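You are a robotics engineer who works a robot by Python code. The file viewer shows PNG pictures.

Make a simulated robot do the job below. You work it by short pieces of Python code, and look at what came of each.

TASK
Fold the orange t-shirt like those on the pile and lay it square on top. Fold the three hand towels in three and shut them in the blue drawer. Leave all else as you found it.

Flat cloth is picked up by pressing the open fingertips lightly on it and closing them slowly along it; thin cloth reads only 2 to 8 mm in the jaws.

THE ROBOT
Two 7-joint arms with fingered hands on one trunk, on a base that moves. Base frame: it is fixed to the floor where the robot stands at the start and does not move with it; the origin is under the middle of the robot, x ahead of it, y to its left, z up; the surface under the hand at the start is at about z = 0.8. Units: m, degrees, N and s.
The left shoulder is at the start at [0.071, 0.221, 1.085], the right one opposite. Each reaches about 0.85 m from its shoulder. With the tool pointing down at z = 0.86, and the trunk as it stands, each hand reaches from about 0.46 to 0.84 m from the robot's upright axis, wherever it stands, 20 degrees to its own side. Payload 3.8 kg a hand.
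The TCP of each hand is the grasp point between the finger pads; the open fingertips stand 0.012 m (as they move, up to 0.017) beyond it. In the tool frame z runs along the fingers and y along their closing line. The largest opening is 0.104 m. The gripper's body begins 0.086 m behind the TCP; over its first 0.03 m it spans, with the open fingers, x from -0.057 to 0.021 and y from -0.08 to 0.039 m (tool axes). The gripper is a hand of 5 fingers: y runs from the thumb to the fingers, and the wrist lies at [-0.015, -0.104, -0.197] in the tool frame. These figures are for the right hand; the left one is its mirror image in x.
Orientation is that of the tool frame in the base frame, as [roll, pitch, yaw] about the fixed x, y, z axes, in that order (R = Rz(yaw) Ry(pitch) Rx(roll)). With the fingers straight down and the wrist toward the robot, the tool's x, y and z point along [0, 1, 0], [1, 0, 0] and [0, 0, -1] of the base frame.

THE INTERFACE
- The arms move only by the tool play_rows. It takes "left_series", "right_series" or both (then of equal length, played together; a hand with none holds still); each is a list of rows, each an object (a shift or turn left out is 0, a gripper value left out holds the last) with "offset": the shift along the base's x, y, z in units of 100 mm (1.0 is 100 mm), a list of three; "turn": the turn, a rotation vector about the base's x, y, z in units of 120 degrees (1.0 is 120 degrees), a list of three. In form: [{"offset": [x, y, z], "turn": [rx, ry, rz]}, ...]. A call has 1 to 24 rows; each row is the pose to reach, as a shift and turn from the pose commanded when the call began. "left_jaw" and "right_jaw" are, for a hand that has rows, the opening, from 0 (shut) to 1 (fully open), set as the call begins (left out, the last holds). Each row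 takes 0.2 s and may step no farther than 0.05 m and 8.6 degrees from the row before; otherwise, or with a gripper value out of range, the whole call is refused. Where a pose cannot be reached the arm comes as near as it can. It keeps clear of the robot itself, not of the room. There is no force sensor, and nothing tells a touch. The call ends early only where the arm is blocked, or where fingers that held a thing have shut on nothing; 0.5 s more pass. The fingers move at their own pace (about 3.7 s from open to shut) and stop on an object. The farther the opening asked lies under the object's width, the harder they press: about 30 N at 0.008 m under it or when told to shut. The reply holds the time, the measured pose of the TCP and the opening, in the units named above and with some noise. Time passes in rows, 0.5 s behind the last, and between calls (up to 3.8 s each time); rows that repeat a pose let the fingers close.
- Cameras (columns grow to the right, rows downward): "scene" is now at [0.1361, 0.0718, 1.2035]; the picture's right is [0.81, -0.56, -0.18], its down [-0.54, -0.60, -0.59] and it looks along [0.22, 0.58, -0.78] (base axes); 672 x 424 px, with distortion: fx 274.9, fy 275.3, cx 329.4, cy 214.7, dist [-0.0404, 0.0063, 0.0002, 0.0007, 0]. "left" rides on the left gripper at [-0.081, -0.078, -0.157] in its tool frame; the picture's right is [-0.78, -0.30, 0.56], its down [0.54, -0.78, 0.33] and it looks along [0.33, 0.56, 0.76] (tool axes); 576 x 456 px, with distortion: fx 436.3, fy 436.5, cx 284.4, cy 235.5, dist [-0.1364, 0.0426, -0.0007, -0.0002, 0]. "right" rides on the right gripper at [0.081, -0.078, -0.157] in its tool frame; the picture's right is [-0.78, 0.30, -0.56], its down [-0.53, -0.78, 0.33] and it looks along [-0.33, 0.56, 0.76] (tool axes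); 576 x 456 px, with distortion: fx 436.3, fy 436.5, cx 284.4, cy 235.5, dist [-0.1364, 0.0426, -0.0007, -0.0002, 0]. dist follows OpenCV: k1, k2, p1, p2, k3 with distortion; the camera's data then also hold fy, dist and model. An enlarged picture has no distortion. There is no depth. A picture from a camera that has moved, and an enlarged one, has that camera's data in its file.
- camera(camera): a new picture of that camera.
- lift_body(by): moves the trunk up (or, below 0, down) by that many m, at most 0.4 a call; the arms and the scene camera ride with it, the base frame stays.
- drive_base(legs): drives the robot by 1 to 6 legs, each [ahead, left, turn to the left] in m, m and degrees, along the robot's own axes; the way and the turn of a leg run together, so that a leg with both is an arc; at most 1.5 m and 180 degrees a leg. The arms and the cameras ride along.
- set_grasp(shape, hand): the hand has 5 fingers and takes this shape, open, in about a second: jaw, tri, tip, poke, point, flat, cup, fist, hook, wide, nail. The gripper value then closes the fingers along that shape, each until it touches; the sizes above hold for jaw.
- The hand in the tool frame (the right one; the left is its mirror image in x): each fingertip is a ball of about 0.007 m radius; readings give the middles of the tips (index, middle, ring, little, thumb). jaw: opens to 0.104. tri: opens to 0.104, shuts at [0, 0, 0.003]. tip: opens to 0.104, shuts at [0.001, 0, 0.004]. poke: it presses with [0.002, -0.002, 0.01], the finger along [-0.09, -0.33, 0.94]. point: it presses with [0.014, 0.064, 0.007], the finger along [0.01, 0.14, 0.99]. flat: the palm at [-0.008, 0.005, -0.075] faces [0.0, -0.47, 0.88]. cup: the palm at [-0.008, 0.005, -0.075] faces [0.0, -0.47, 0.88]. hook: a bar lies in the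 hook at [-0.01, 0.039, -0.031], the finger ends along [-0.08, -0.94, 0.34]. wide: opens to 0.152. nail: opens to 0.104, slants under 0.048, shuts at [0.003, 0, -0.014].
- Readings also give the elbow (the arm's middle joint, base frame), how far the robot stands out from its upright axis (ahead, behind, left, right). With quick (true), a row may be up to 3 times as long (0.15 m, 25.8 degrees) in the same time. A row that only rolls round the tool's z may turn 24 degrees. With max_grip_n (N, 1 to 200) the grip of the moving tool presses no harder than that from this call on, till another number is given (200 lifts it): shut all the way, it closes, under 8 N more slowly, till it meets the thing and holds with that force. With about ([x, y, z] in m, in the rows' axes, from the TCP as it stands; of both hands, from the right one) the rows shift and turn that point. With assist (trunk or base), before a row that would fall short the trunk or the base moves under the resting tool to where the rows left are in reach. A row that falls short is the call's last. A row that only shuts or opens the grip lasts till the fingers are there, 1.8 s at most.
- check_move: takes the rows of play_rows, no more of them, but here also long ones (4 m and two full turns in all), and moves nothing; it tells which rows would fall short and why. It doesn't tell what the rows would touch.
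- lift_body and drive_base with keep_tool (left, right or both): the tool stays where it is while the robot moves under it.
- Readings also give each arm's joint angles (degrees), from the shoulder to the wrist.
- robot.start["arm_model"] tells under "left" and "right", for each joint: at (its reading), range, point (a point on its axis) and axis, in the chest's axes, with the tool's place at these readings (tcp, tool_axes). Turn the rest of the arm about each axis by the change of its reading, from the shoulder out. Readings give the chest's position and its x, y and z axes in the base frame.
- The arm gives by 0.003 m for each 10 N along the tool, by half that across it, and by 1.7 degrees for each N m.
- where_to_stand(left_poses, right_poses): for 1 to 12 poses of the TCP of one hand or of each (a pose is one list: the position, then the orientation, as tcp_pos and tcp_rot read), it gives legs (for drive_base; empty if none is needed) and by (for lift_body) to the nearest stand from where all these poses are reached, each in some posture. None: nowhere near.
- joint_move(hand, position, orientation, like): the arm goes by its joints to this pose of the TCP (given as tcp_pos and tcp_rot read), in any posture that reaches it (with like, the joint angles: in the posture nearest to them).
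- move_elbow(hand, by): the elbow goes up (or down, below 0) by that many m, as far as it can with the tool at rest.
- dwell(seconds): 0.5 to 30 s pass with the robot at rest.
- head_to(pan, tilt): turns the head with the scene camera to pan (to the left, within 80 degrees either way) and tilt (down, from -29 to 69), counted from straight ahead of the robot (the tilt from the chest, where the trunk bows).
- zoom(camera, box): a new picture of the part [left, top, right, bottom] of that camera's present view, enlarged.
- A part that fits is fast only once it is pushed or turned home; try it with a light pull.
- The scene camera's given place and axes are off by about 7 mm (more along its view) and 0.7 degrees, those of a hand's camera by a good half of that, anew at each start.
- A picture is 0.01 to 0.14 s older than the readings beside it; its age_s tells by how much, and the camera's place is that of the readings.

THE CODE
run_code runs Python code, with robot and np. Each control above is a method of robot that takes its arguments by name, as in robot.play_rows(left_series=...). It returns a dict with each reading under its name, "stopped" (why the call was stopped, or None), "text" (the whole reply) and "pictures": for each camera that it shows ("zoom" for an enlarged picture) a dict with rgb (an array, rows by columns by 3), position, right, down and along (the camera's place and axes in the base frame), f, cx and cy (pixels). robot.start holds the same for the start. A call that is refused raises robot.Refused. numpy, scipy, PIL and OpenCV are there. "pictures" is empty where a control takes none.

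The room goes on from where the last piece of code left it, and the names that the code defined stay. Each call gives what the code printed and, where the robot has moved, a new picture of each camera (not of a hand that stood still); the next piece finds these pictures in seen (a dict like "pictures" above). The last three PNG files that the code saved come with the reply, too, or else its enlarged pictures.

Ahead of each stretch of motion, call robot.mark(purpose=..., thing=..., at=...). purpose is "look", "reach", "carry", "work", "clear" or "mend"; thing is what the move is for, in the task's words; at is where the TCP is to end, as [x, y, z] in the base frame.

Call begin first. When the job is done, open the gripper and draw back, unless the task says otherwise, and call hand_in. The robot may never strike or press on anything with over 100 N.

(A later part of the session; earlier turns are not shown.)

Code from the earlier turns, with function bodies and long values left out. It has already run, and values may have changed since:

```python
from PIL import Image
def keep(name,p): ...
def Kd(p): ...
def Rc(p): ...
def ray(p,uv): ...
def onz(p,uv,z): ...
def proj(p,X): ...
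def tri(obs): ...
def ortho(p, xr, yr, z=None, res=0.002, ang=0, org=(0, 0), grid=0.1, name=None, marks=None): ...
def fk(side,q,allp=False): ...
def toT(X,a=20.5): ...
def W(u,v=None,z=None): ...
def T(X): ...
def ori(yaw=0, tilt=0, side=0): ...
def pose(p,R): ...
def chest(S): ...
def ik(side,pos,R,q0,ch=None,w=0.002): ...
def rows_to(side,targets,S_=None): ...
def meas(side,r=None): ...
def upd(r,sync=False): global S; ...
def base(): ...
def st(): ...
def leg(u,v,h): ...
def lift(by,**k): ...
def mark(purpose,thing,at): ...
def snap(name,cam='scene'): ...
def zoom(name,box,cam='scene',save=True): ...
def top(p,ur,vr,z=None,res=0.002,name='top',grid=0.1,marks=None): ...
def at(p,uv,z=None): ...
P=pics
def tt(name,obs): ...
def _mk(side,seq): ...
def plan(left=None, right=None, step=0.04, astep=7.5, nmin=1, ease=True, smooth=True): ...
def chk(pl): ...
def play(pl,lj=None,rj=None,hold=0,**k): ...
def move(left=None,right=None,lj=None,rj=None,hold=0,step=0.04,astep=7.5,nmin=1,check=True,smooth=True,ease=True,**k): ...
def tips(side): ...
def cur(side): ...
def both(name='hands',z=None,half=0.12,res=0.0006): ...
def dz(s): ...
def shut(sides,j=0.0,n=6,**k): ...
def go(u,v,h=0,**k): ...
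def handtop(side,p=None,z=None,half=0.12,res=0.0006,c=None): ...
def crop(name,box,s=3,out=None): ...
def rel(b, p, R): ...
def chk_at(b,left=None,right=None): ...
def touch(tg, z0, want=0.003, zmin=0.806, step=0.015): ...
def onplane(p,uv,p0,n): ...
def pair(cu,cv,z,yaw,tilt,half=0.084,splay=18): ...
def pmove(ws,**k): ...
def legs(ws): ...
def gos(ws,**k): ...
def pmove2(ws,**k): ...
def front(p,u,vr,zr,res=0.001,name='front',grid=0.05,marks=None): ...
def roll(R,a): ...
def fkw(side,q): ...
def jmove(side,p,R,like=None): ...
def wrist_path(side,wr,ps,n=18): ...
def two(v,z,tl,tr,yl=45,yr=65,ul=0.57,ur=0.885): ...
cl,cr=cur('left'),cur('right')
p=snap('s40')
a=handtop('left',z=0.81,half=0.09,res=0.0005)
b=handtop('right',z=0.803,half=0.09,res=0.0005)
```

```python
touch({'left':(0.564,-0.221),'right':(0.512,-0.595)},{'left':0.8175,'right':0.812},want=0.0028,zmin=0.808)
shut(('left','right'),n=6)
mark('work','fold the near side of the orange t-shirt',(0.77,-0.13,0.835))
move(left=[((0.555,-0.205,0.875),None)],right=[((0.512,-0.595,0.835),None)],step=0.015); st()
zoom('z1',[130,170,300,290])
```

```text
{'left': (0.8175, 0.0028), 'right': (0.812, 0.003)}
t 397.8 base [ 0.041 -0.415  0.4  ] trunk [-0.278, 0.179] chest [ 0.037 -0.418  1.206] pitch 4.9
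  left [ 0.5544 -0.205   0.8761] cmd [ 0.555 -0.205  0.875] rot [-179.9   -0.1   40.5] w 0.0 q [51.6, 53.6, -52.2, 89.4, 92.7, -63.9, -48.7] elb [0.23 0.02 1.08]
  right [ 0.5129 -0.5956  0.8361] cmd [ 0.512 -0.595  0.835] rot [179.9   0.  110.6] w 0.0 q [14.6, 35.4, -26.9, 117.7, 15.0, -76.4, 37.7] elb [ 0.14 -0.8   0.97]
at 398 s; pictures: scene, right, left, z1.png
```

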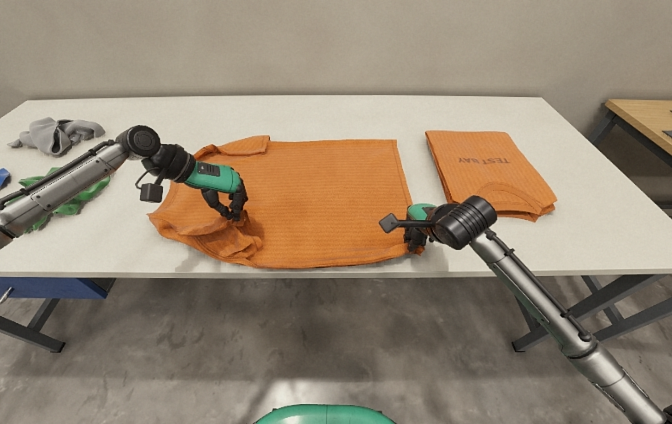

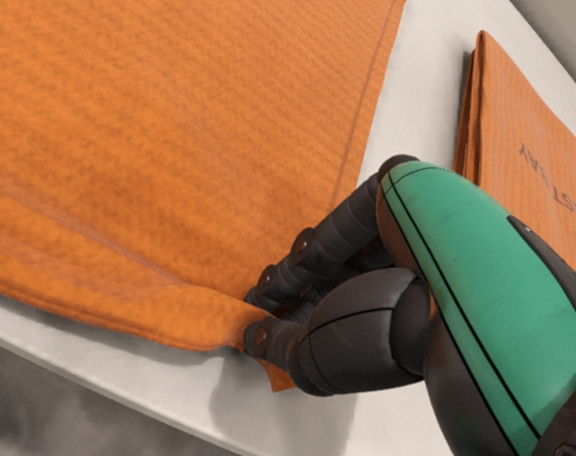

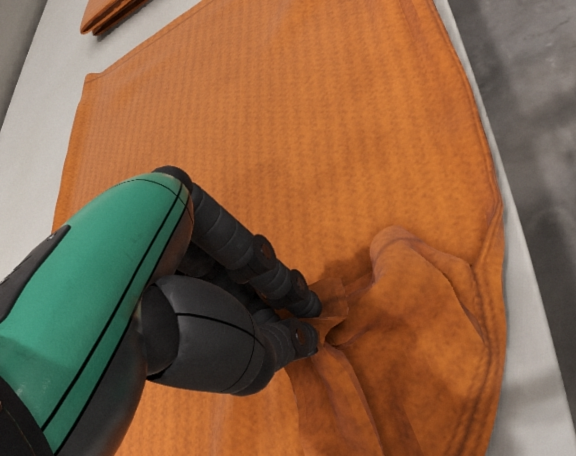

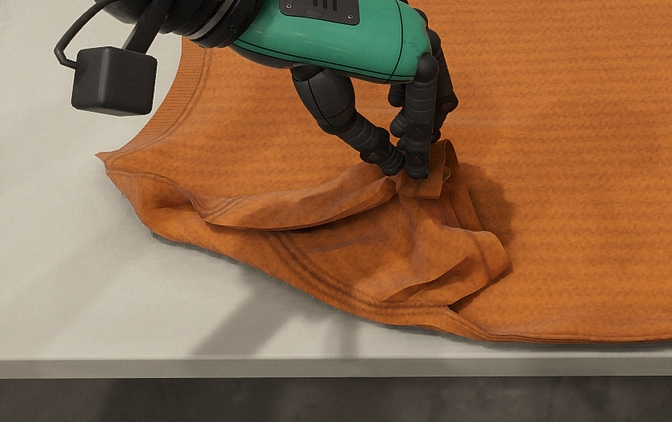

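```python
move(left=[((0.52,-0.165,0.95),ori(-62)),((0.44,-0.135,0.96),ori(-50))],right=[((0.516,-0.595,0.845),None),((0.52,-0.595,0.85),None)],step=0.025); st()
zoom('z1',[90,150,330,310])
```

```text
t 400.3 base [ 0.041 -0.415  0.4  ] trunk [-0.278, 0.179] chest [ 0.037 -0.418  1.206] pitch 4.9
  left [ 0.4395 -0.1349  0.961 ] cmd [ 0.44  -0.135  0.96 ] rot [-179.6   -0.1   60.3] w 0.0 q [40.8, 94.1, -45.2, 123.8, 102.9, -46.3, -25.9] elb [0.09 0.1  1.22]
  right [ 0.5208 -0.596   0.8508] cmd [ 0.52  -0.595  0.85 ] rot [179.9   0.  110.5] w 0.0 q [17.0, 34.8, -26.5, 117.5, 16.4, -78.6, 36.8] elb [ 0.15 -0.8   0.97]
at 401 s; pictures: scene, right, left, z1.png
```

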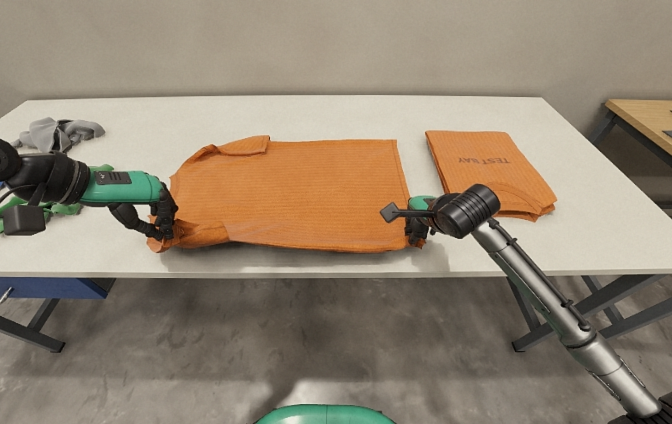

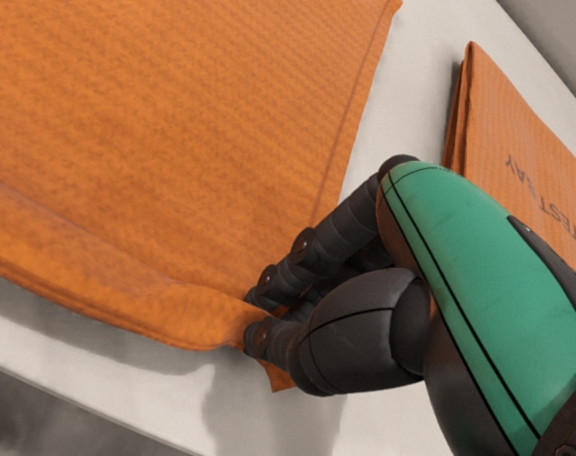

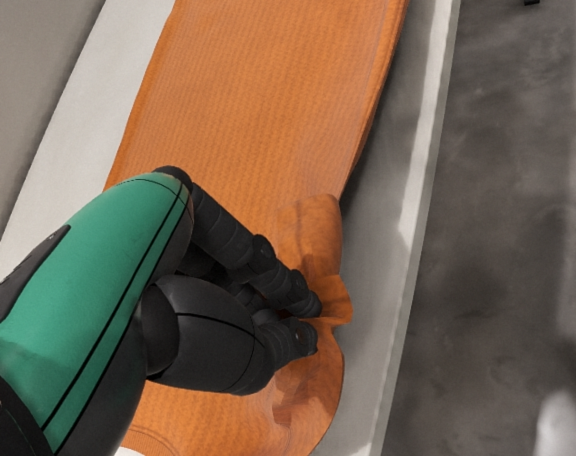

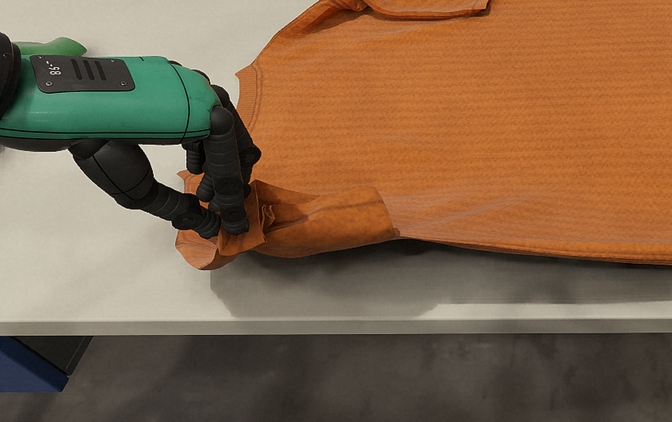

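```python
move(left=[((0.52,-0.13,0.975),ori(-42))],right=[((0.54,-0.595,0.87),ori(0,-10))],step=0.025)
b=base(); go(b[0]+0.085,b[1],0)
move(left=[((0.68,-0.128,0.92),ori(-36,-6)),((0.745,-0.128,0.84),ori(-34,-10))],right=[((0.632,-0.596,0.858),ori(0,-18)),((0.64,-0.597,0.834),ori(0,-24))],step=0.025); st()
p=snap('s41'); top(p,(0.4,1.1),(-0.75,0.15),z=0.799,res=0.001)
zoom('z1',[110,130,480,320])
```

```text
t 406.4 base [ 0.128 -0.417 -0.2  ] trunk [-0.277, 0.179] chest [ 0.122 -0.418  1.206] pitch 4.9
  left [ 0.7462 -0.1284  0.8394] cmd [ 0.745 -0.128  0.84 ] rot [-169.8    0.1   76.1] w 0.0 q [59.8, 38.5, -51.4, 59.0, 70.7, -63.5, -24.9] elb [ 0.37 -0.03  1.08]
  right [ 0.6419 -0.5968  0.8336] cmd [ 0.64  -0.597  0.834] rot [-155.9   -0.1  110.1] w 0.0 q [38.1, 23.3, -29.6, 87.7, 29.9, -94.7, 26.0] elb [ 0.33 -0.74  0.99]
at 407 s; pictures: scene, right, left, top.png, z1.png
```

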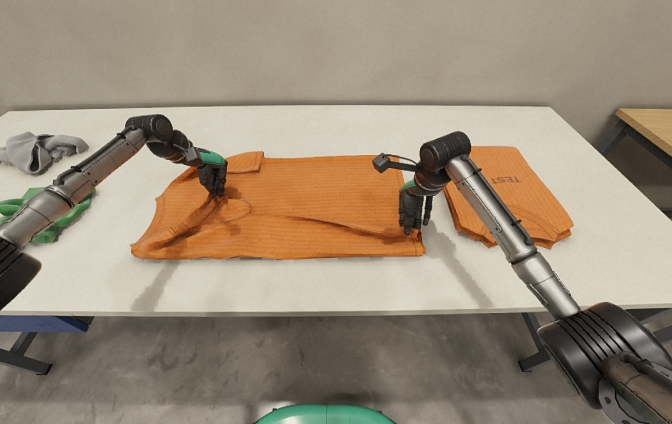

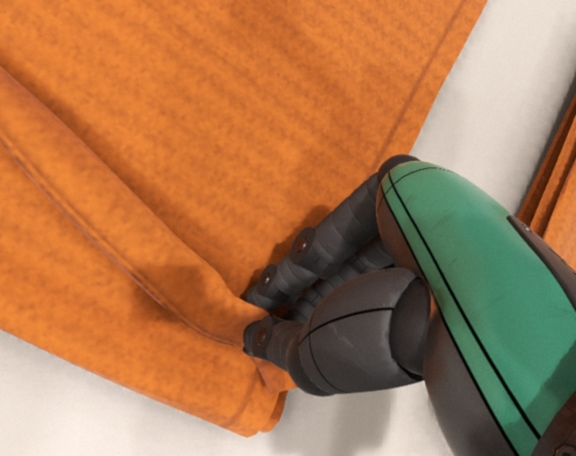

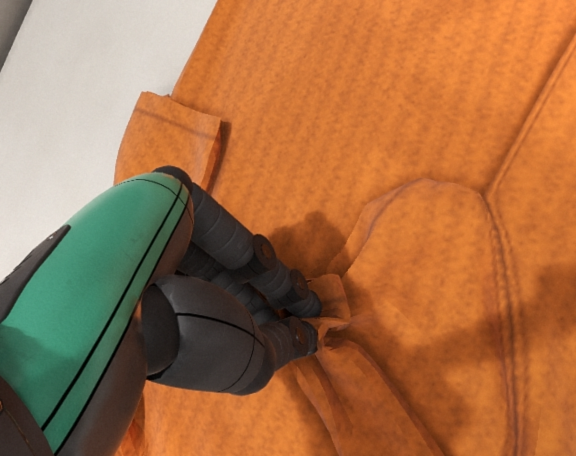

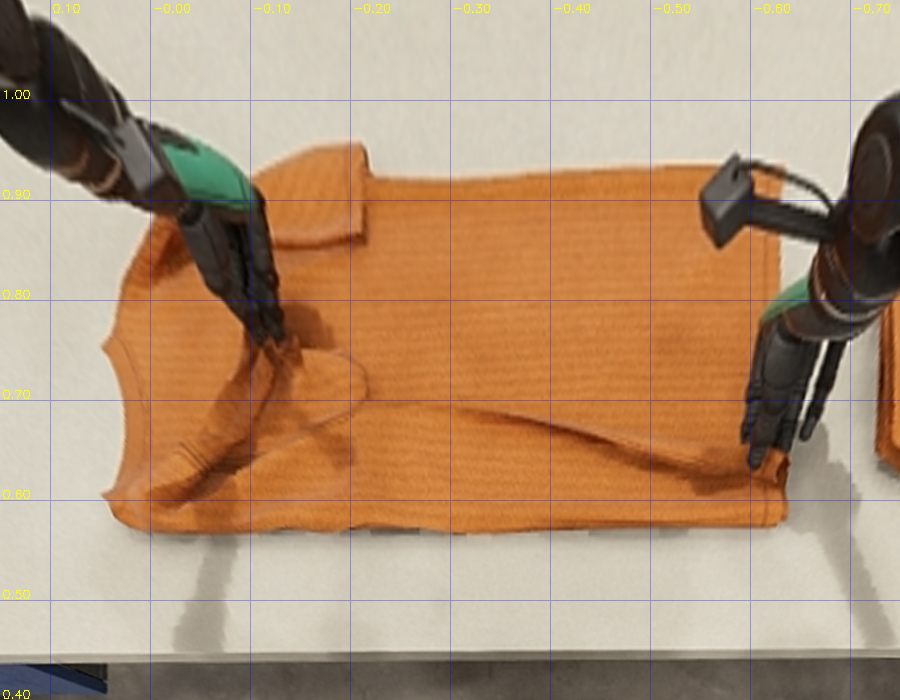

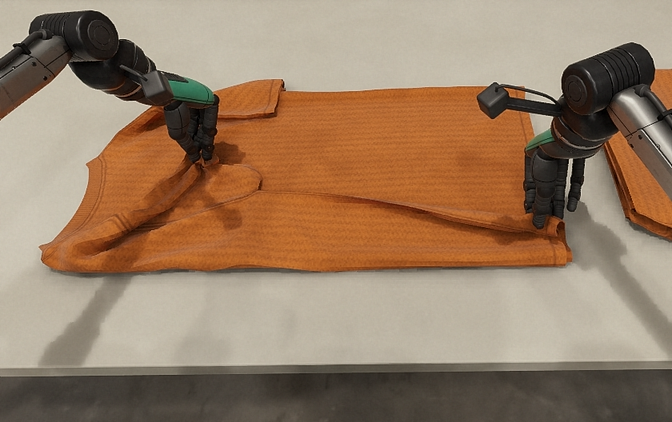

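```python
move(left=[((0.665,-0.118,0.92),ori(-34,-6)),((0.69,-0.115,0.875),ori(-34,-8)),((0.708,-0.115,0.832),ori(-34,-10))],right=[((0.612,-0.596,0.855),ori(0,-24)),((0.618,-0.596,0.845),ori(0,-28)),((0.626,-0.597,0.832),ori(0,-32))],step=0.025)
p=snap('s42'); top(p,(0.5,1.0),(-0.75,0.15),z=0.799,res=0.001,name='t_before')
mark('clear','orange t-shirt',(0.76,-0.14,0.9))
shut(('left','right'),j=0.3,n=3)
move(left=[((0.735,-0.12,0.85),ori(-34,-6)),((0.76,-0.12,0.91),ori(-40,0))],right=[((0.675,-0.597,0.836),ori(0,-15)),((0.75,-0.597,0.90),ori(0,0))],step=0.025); st()
p=snap('s43'); top(p,(0.5,1.0),(-0.75,0.15),z=0.799,res=0.001)
zoom('z1',[110,130,480,320])
```

```text
t 413.9 base [ 0.128 -0.417 -0.2  ] trunk [-0.277, 0.179] chest [ 0.123 -0.418  1.206] pitch 4.9
  left [ 0.7616 -0.1193  0.9088] cmd [ 0.76 -0.12  0.91] rot [-179.9   -0.1   70.4] w 0.0324 q [61.3, 43.6, -46.7, 63.5, 80.3, -63.1, -34.2] elb [ 0.36 -0.01  1.09]
  right [ 0.7516 -0.5977  0.8992] cmd [ 0.75  -0.597  0.9  ] rot [-179.7    0.   110.3] w 0.0317 q [44.3, 21.8, -29.0, 84.7, 21.0, -77.0, 24.9] elb [ 0.36 -0.74  1.  ]
at 414 s; pictures: scene, right, left, t_before.png, top.png, z1.png
```

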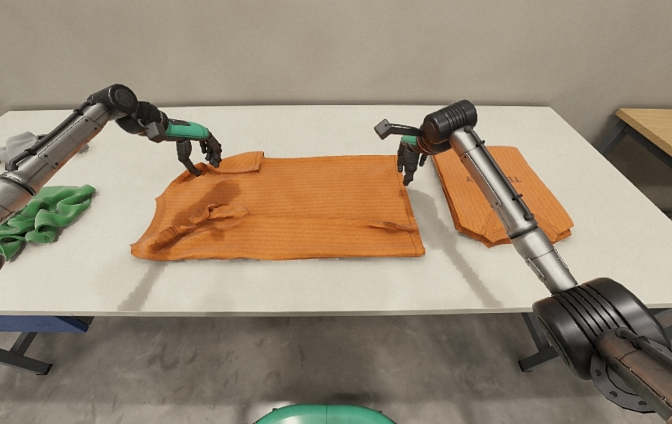

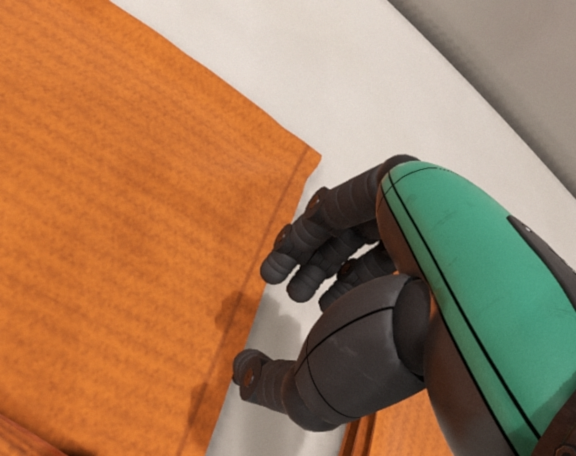

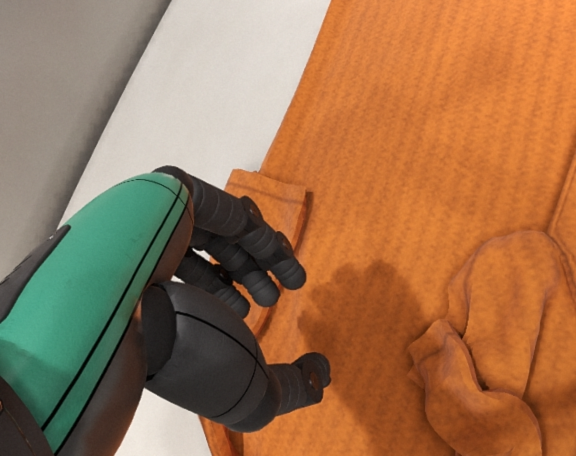

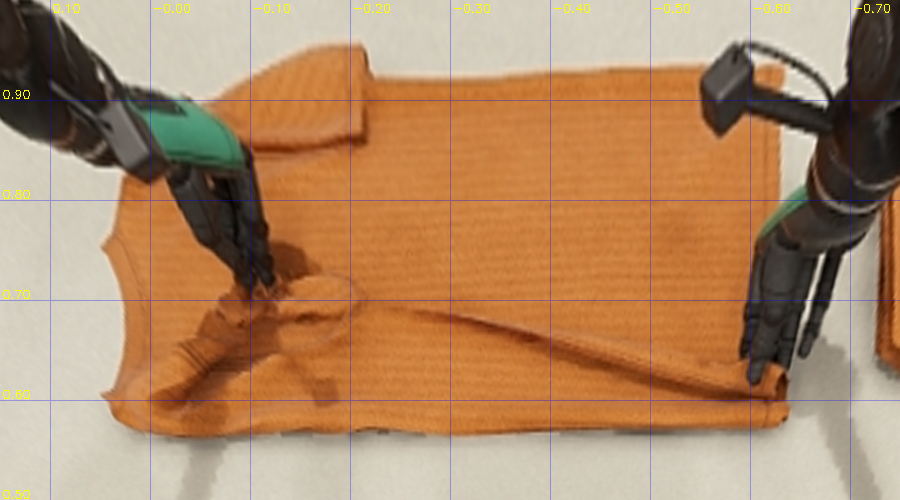

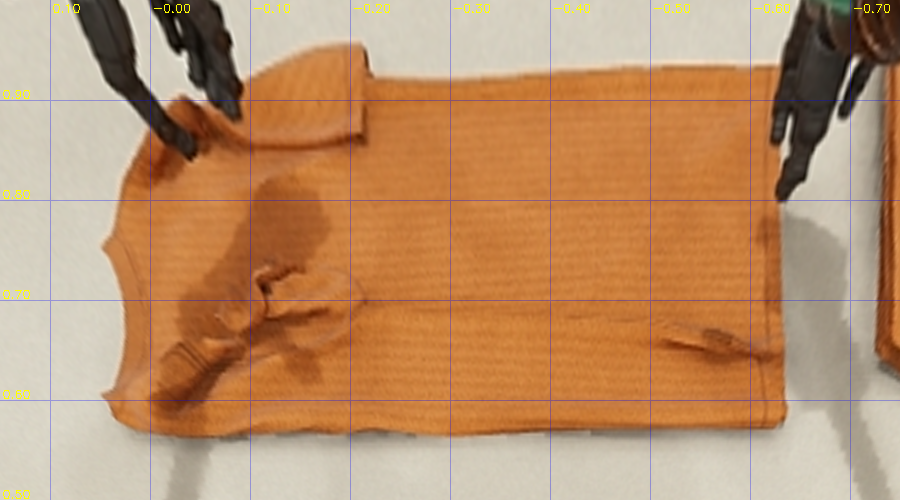

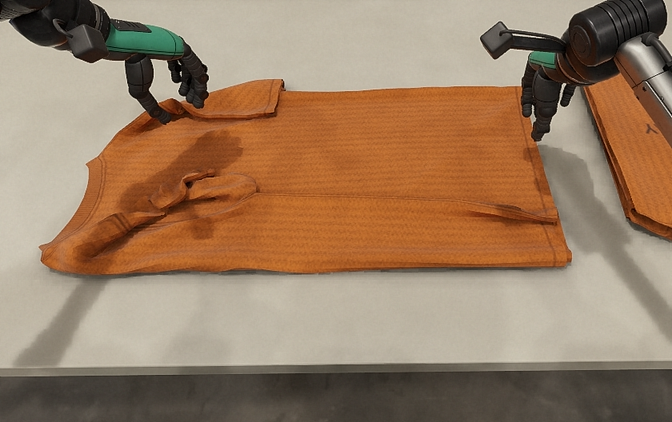

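```python
zoom('z1',[125,180,265,268])
snap('l43','left'); zoom('z2',[330,200,576,456],'left')
```

```text
at 414 s; pictures: z1.png, z2.png
```

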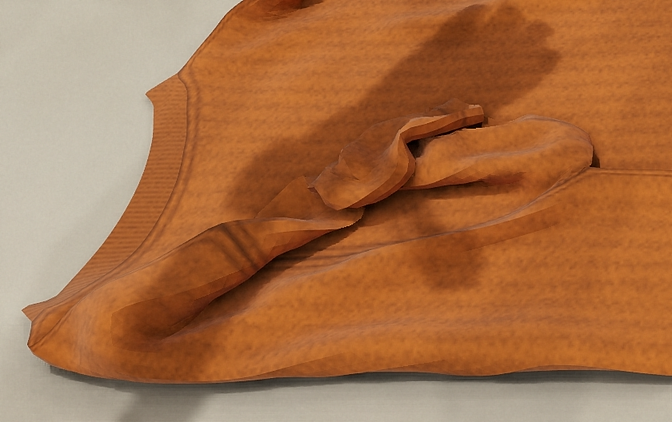

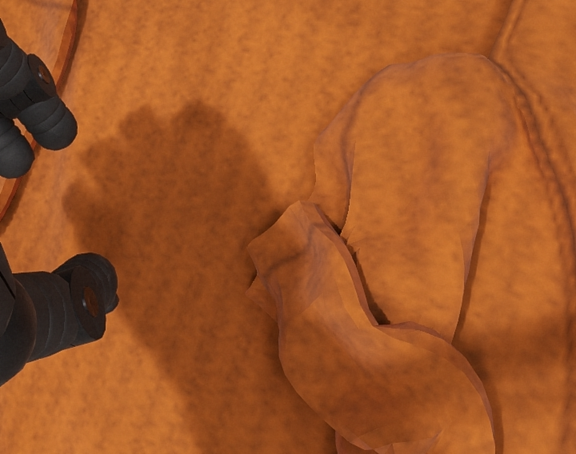

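```python
tt('tip a',[('z1',(486,122)),('z2',(302,202))])
tt('tip b',[('z1',(470,103)),('z2',(248,247))])
tt('bend',[('z1',(400,135)),('z2',(375,325))])
tt('armpit',[('z1',(597,167)),('z2',(495,55))])
Image.fromarray(top(P['l43'],(0.62,0.8),(-0.24,-0.04),z=0.82,res=0.0004,grid=0.02,name=None)).save('ht.png')
```

```text
tip a [ 0.7342 -0.1484  0.7933] [0.0014, 0.0014]
tip b [ 0.7533 -0.1281  0.7843] [0.0033, 0.0033]
bend [ 0.6929 -0.1219  0.8275] [0.0005, 0.0005]
armpit [ 0.6927 -0.2188  0.8009] [0.0005, 0.0005]
at 414 s; pictures: ht.png
```

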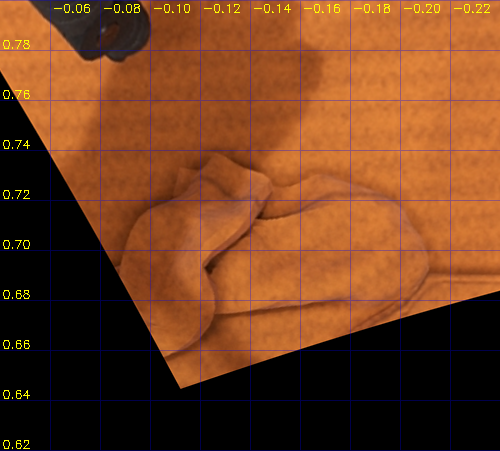

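```python
mark('mend','near sleeve tip of the orange t-shirt',(0.722,-0.123,0.826))
move(left=[((0.735,-0.122,0.89),ori(15)),((0.722,-0.122,0.855),ori(48)),((0.722,-0.122,0.825),ori(48))],lj=0.36,step=0.02); print(dz('left'))
shut(('left',),n=6)
move(left=[((0.71,-0.118,0.875),ori(42)),((0.66,-0.115,0.93),ori(25))],step=0.02); st()
zoom('z1',[110,130,290,275])
```

```text
-0.0010000000000000009
t 422.5 base [ 0.128 -0.417 -0.2  ] trunk [-0.277, 0.179] chest [ 0.122 -0.418  1.206] pitch 4.9
  left [ 0.6615 -0.1154  0.9293] cmd [ 0.66  -0.115  0.93 ] rot [180.    0.1 135.3] w 0.0 q [46.6, 59.0, -45.3, 109.4, 35.4, -81.8, 64.9] elb [0.29 0.04 1.09]
  right [ 0.7513 -0.5978  0.8989] cmd [ 0.75  -0.597  0.9  ] rot [-179.7    0.   110.3] w 0.0317 q [44.2, 21.8, -29.0, 84.7, 21.0, -76.9, 25.0] elb [ 0.36 -0.74  1.01]
at 423 s; pictures: scene, left, z1.png
```

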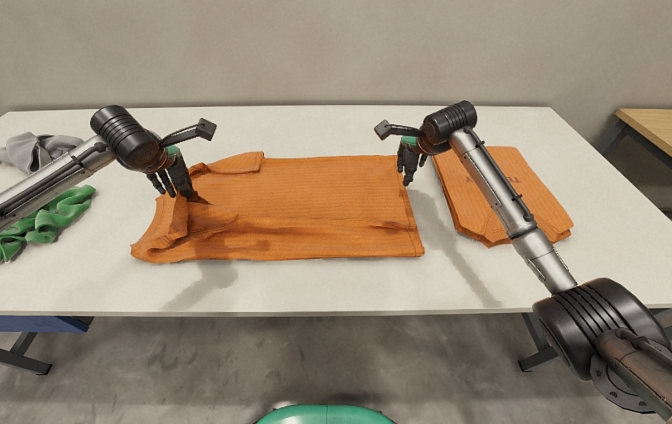

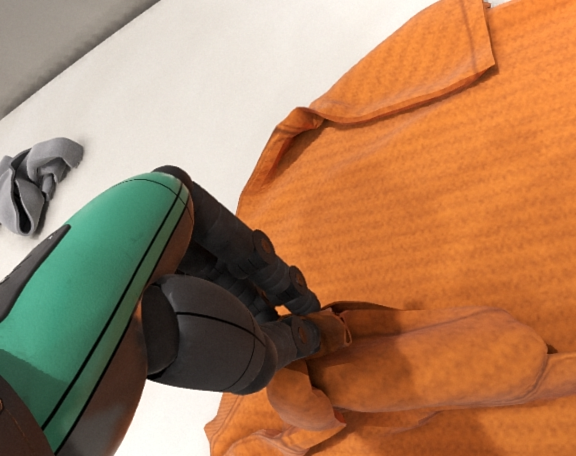

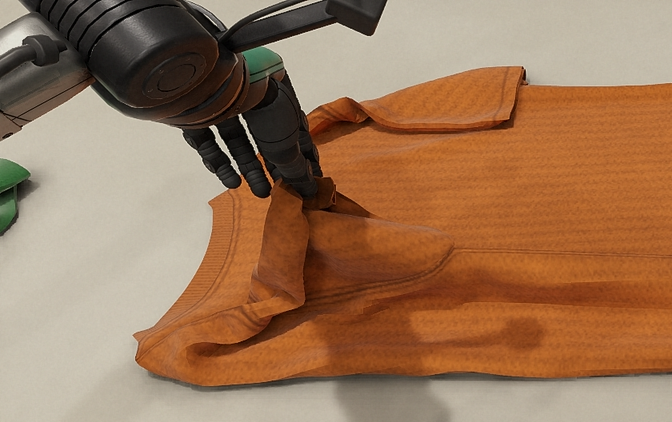

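```python
move(left=[((0.60,-0.115,0.955),ori(-10)),((0.53,-0.11,0.96),ori(-45))],step=0.025)
b=base(); go(0.02,b[1],0)
move(left=[((0.385,-0.105,0.91),ori(-58)),((0.36,-0.105,0.865),ori(-60))],step=0.02); st()
zoom('z1',[90,150,330,310])
```

```text
t 429.6 base [ 0.021 -0.419  0.   ] trunk [-0.277, 0.18] chest [ 0.014 -0.417  1.205] pitch 5.0
  left [ 0.3599 -0.1052  0.8651] cmd [ 0.36  -0.105  0.865] rot [179.7   0.   50.5] w 0.0 q [33.9, 99.8, -59.5, 121.8, 118.0, -32.8, -59.4] elb [0.06 0.1  1.23]
  right [ 0.6433 -0.595   0.8991] cmd [ 0.6434 -0.5951  0.8987] rot [-179.7    0.   110.5] w 0.0317 q [44.3, 21.8, -29.0, 84.9, 21.0, -77.2, 25.0] elb [ 0.25 -0.73  1.  ]
at 430 s; pictures: scene, right, left, z1.png
```

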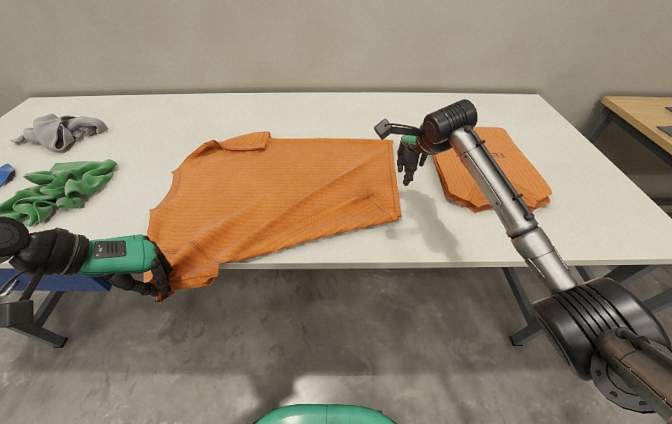

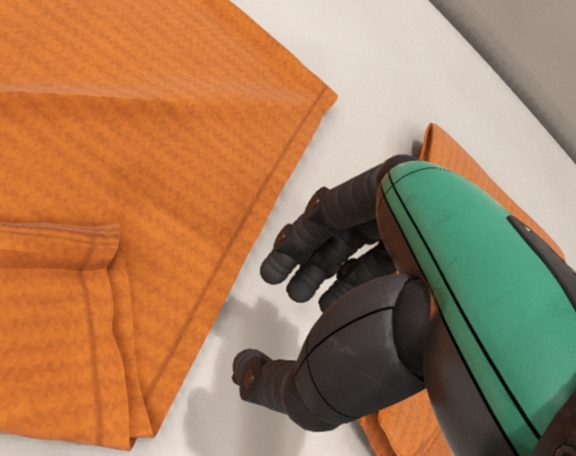

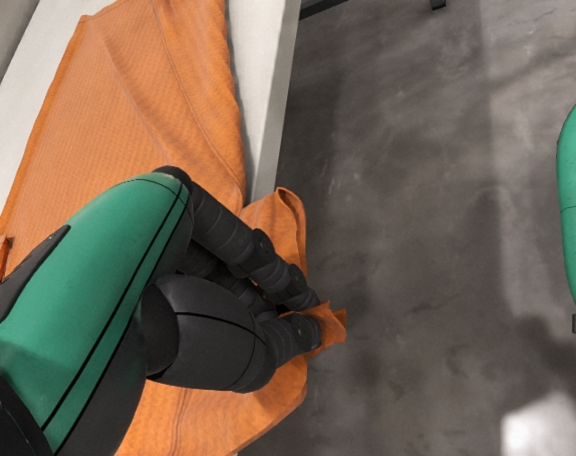

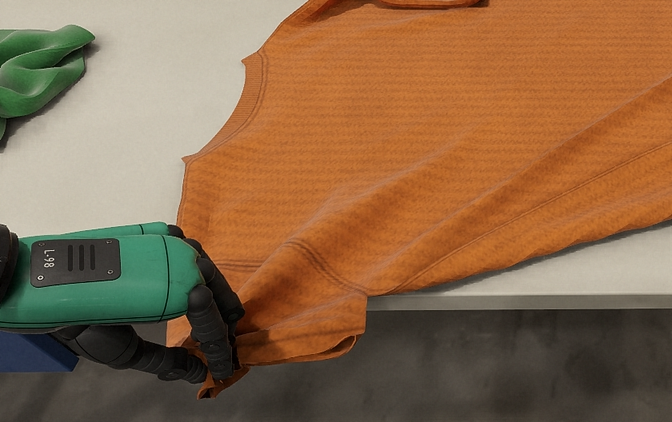

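```python
p=snap('s44'); top(p,(0.35,1.05),(-0.75,0.15),z=0.799,res=0.001)
Image.fromarray(handtop('right',z=0.808,c=np.array([0.70,-0.55]),half=0.15,res=0.0006)).save('ht.png')
```

```text
at 430 s; pictures: top.png, ht.png
```

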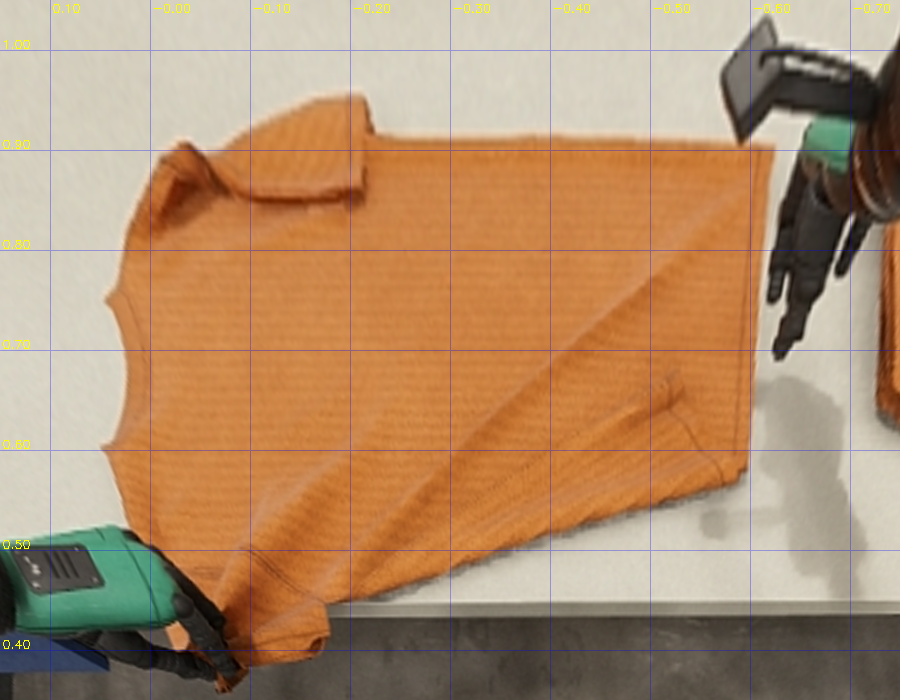

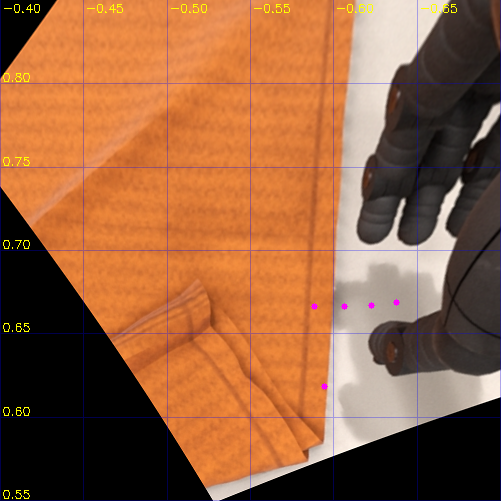

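```python
mark('mend','near hem corner of the orange t-shirt',(0.638,-0.495,0.815))
move(right=[((0.638,-0.52,0.865),ori(20)),((0.638,-0.495,0.835),ori(27))],step=0.03)
touch({'right':(0.638,-0.495)},0.816,want=0.0025,zmin=0.81)
shut(('right',),n=6)
move(right=[((0.628,-0.505,0.855),ori(22))],step=0.015)
zoom('z1',[290,150,450,260])
```

```text
{'right': (0.816, 0.0016)}
at 437 s; pictures: scene, right, z1.png
```

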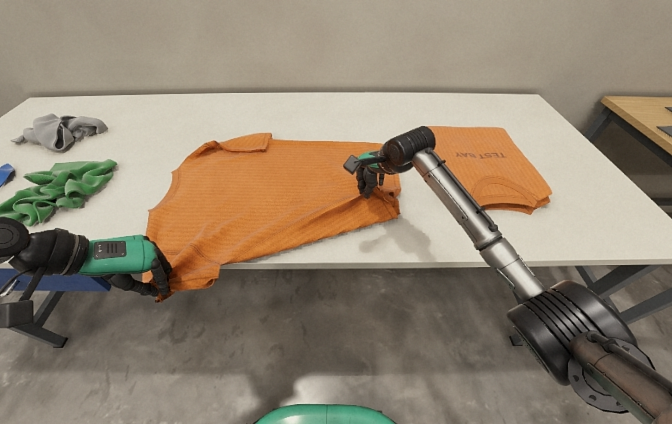

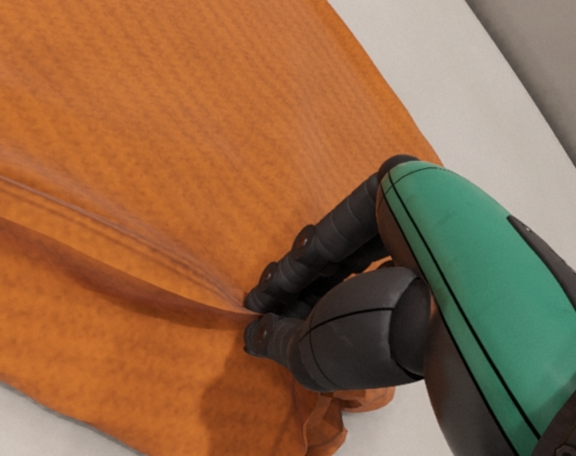

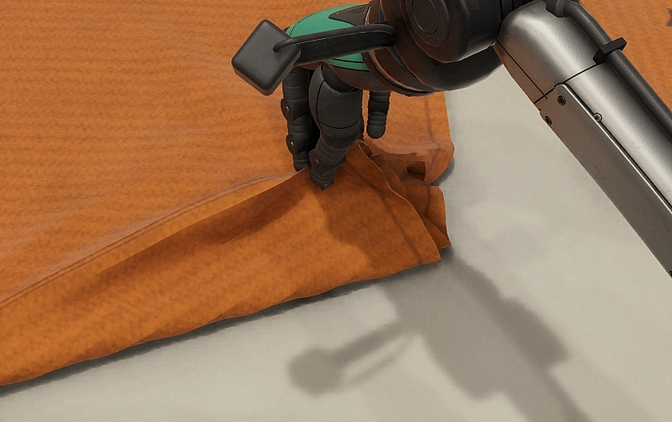

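```python
move(right=[((0.636,-0.50,0.828),ori(25))],step=0.015)
shut(('right',),j=0.3,n=4)
move(right=[((0.625,-0.505,0.85),ori(25))],step=0.015)
Image.fromarray(handtop('right',z=0.808,c=np.array([0.64,-0.51]),half=0.11,res=0.0004)).save('ht.png')
zoom('z1',[320,160,430,240])
```

```text
at 440 s; pictures: scene, right, ht.png, z1.png
```

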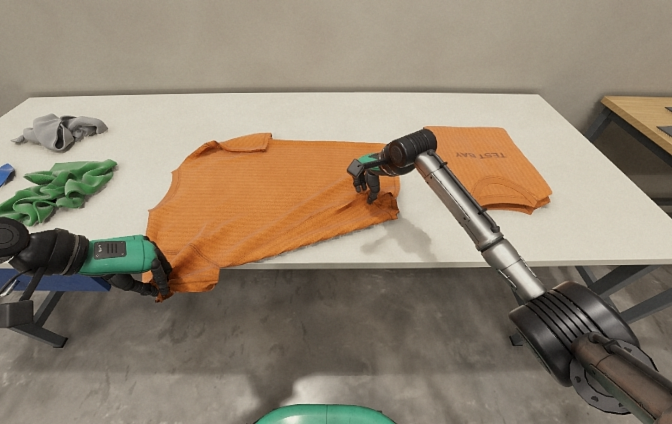

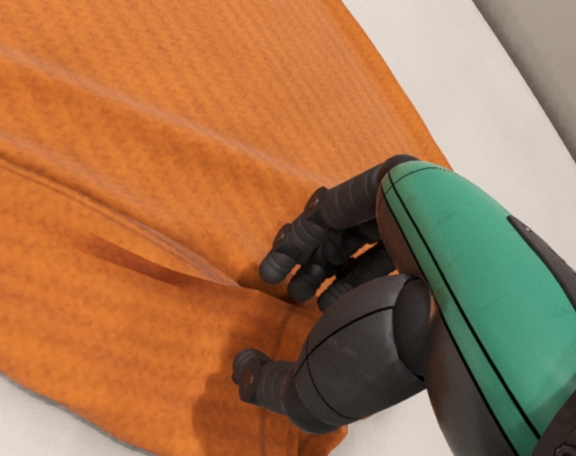

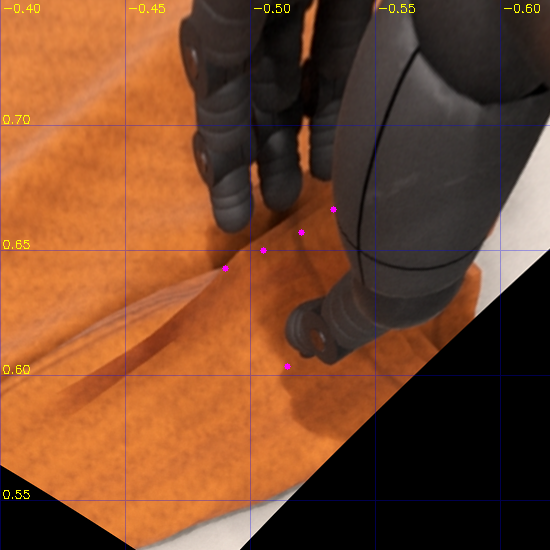

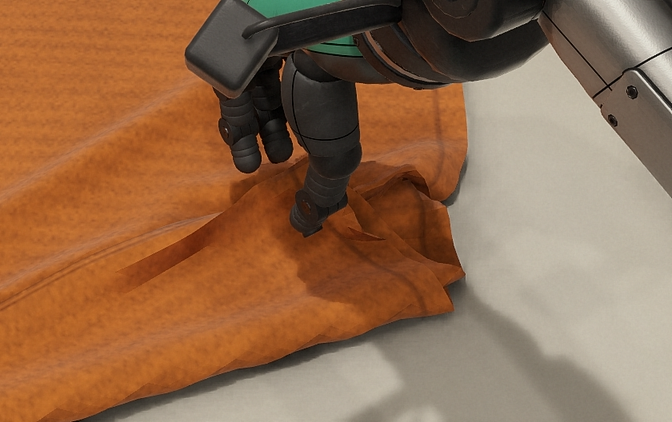

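```python
move(right=[((0.632,-0.503,0.8245),ori(25))],step=0.012); print(dz('right'))
shut(('right',),n=6)
move(right=[((0.62,-0.51,0.86),ori(22)),((0.58,-0.535,0.895),ori(15))],step=0.018); st()
zoom('z1',[300,150,450,265])
```

```text
0.0
t 446.2 base [ 0.021 -0.419  0.1  ] trunk [-0.277, 0.18] chest [ 0.014 -0.417  1.206] pitch 5.0
  left [ 0.3595 -0.1053  0.8653] cmd [ 0.36  -0.105  0.865] rot [179.8   0.   50.6] w 0.0 q [33.9, 99.8, -59.5, 121.8, 117.9, -32.8, -59.3] elb [0.06 0.1  1.23]
  right [ 0.5795 -0.5346  0.8955] cmd [ 0.58  -0.535  0.895] rot [-180.    -0.2  125.4] w 0.0 q [37.1, 24.0, -31.5, 99.4, 26.2, -78.4, 19.4] elb [ 0.22 -0.74  0.98]
at 447 s; pictures: scene, right, z1.png
```

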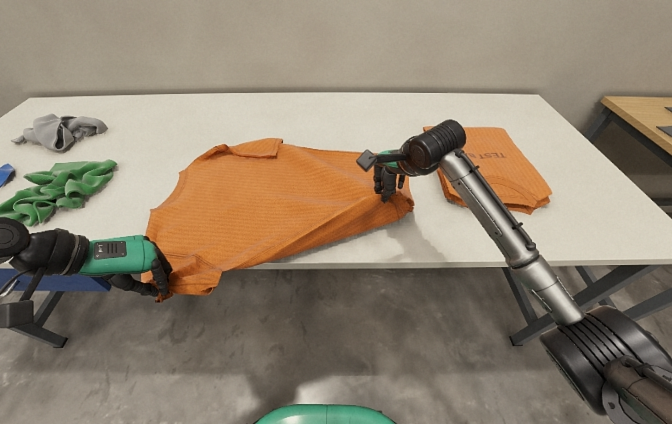

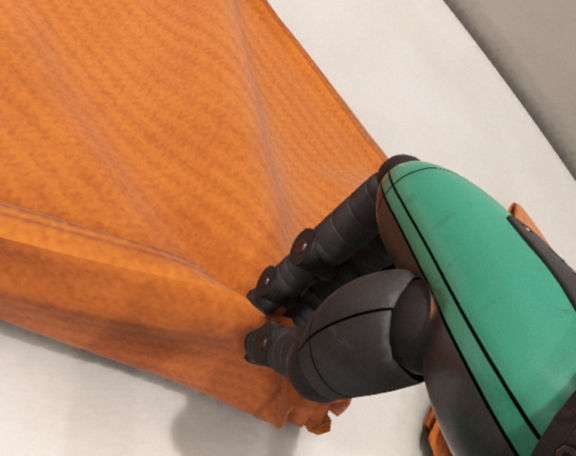

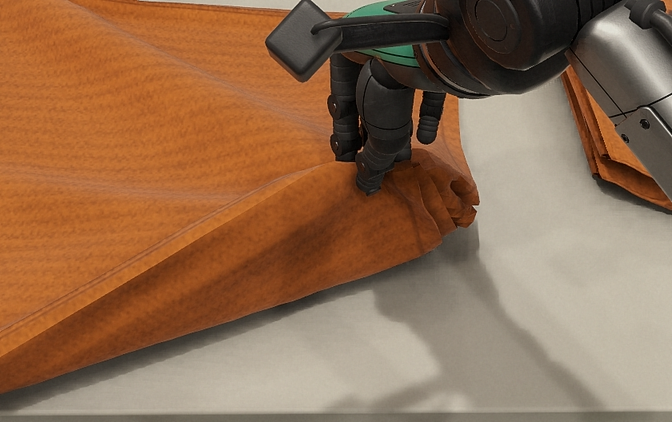

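```python
mark('work','fold the near side of the orange t-shirt',(0.75,-0.14,0.835))
move(left=[((0.41,-0.13,0.915),ori(-55)),((0.48,-0.145,0.95),ori(-50))],right=[((0.595,-0.575,0.875),ori(8)),((0.615,-0.61,0.85),ori(0))],step=0.02)
b=base(); go(0.11,b[1],0,keep_tool='right'); st()
p=snap('s45'); top(p,(0.35,1.05),(-0.75,0.15),z=0.799,res=0.001)
```

```text
t 451.4 base [ 0.105 -0.417 -0.1  ] trunk [-0.277, 0.18] chest [ 0.102 -0.418  1.205] pitch 4.9
  left [ 0.5673 -0.1444  0.9505] cmd [ 0.5673 -0.1444  0.9505] rot [179.7   0.1  60. ] w 0.0 q [44.5, 77.2, -43.7, 111.3, 94.5, -55.9, -25.0] elb [0.21 0.08 1.15]
  right [ 0.6137 -0.609   0.8509] cmd [ 0.6137 -0.609   0.8509] rot [-179.9    0.3  110.5] w 0.0 q [20.2, 32.7, -24.8, 111.7, 17.9, -77.5, 32.5] elb [ 0.24 -0.79  0.97]
at 452 s; pictures: scene, right, left, top.png
```

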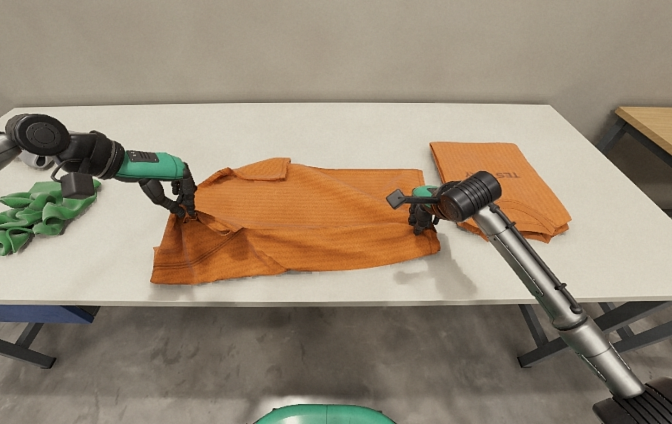

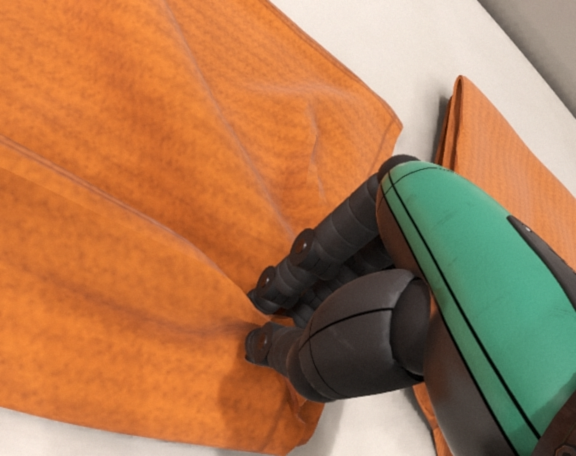

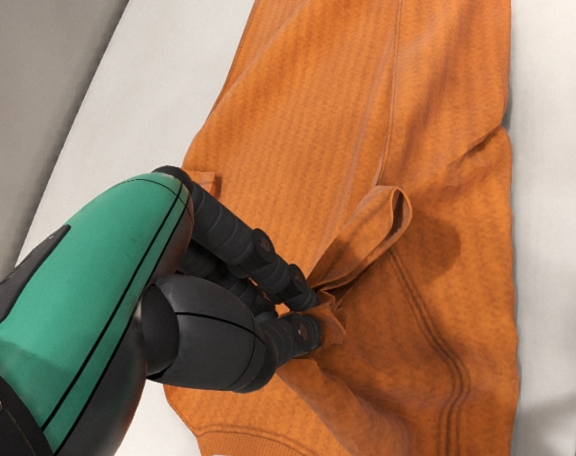

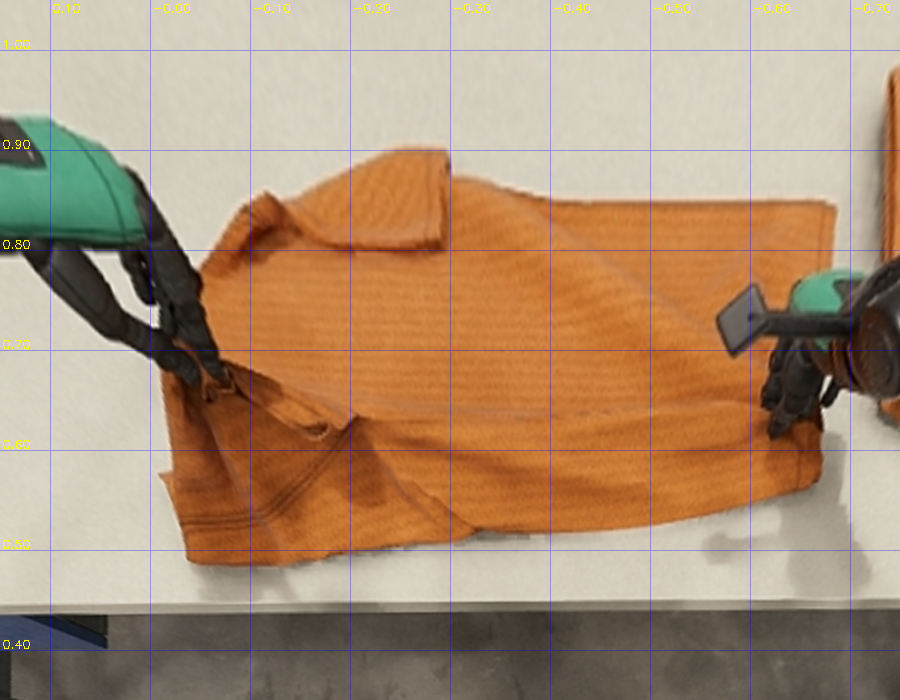

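```python
mark('mend','hang the orange t-shirt by its sleeve tip',(0.66,-0.25,1.58))
shut(('right',),j=0.5,n=3)
move(left=[((0.60,-0.19,1.10),ori(-35,15)),((0.63,-0.23,1.28),ori(-22,40)),((0.66,-0.25,1.46),ori(-18,60))],
     right=[((0.60,-0.63,0.90),ori(0,0,10)),((0.57,-0.62,0.93),ori(0,3,25)),((0.55,-0.60,0.95),ori(0,5,35))],step=0.04)
lift(0.13); upd(robot.head_to(pan=8,tilt=35)); st()
snap('s46'); zoom('z1',[200,100,440,350])
```

```text
t 460.2 base [ 0.105 -0.417 -0.1  ] trunk [-0.407, 0.05] chest [ 0.08  -0.418  1.337] pitch 0.5
  left [ 0.6606 -0.25    1.5892] cmd [ 0.6605 -0.2497  1.588 ] rot [120.2   0.   92.2] w 0.0 q [78.0, 36.1, -22.3, 105.2, 41.4, -64.7, 24.0] elb [ 0.36 -0.03  1.31]
  right [ 0.5502 -0.6     1.0793] cmd [ 0.5504 -0.6     1.0786] rot [174.  -34.9 113.7] w 0.0511 q [-2.2, 40.0, 0.5, 124.2, 55.4, -61.3, 33.0] elb [ 0.14 -0.83  1.11]
at 460 s; pictures: scene, right, left, z1.png
```

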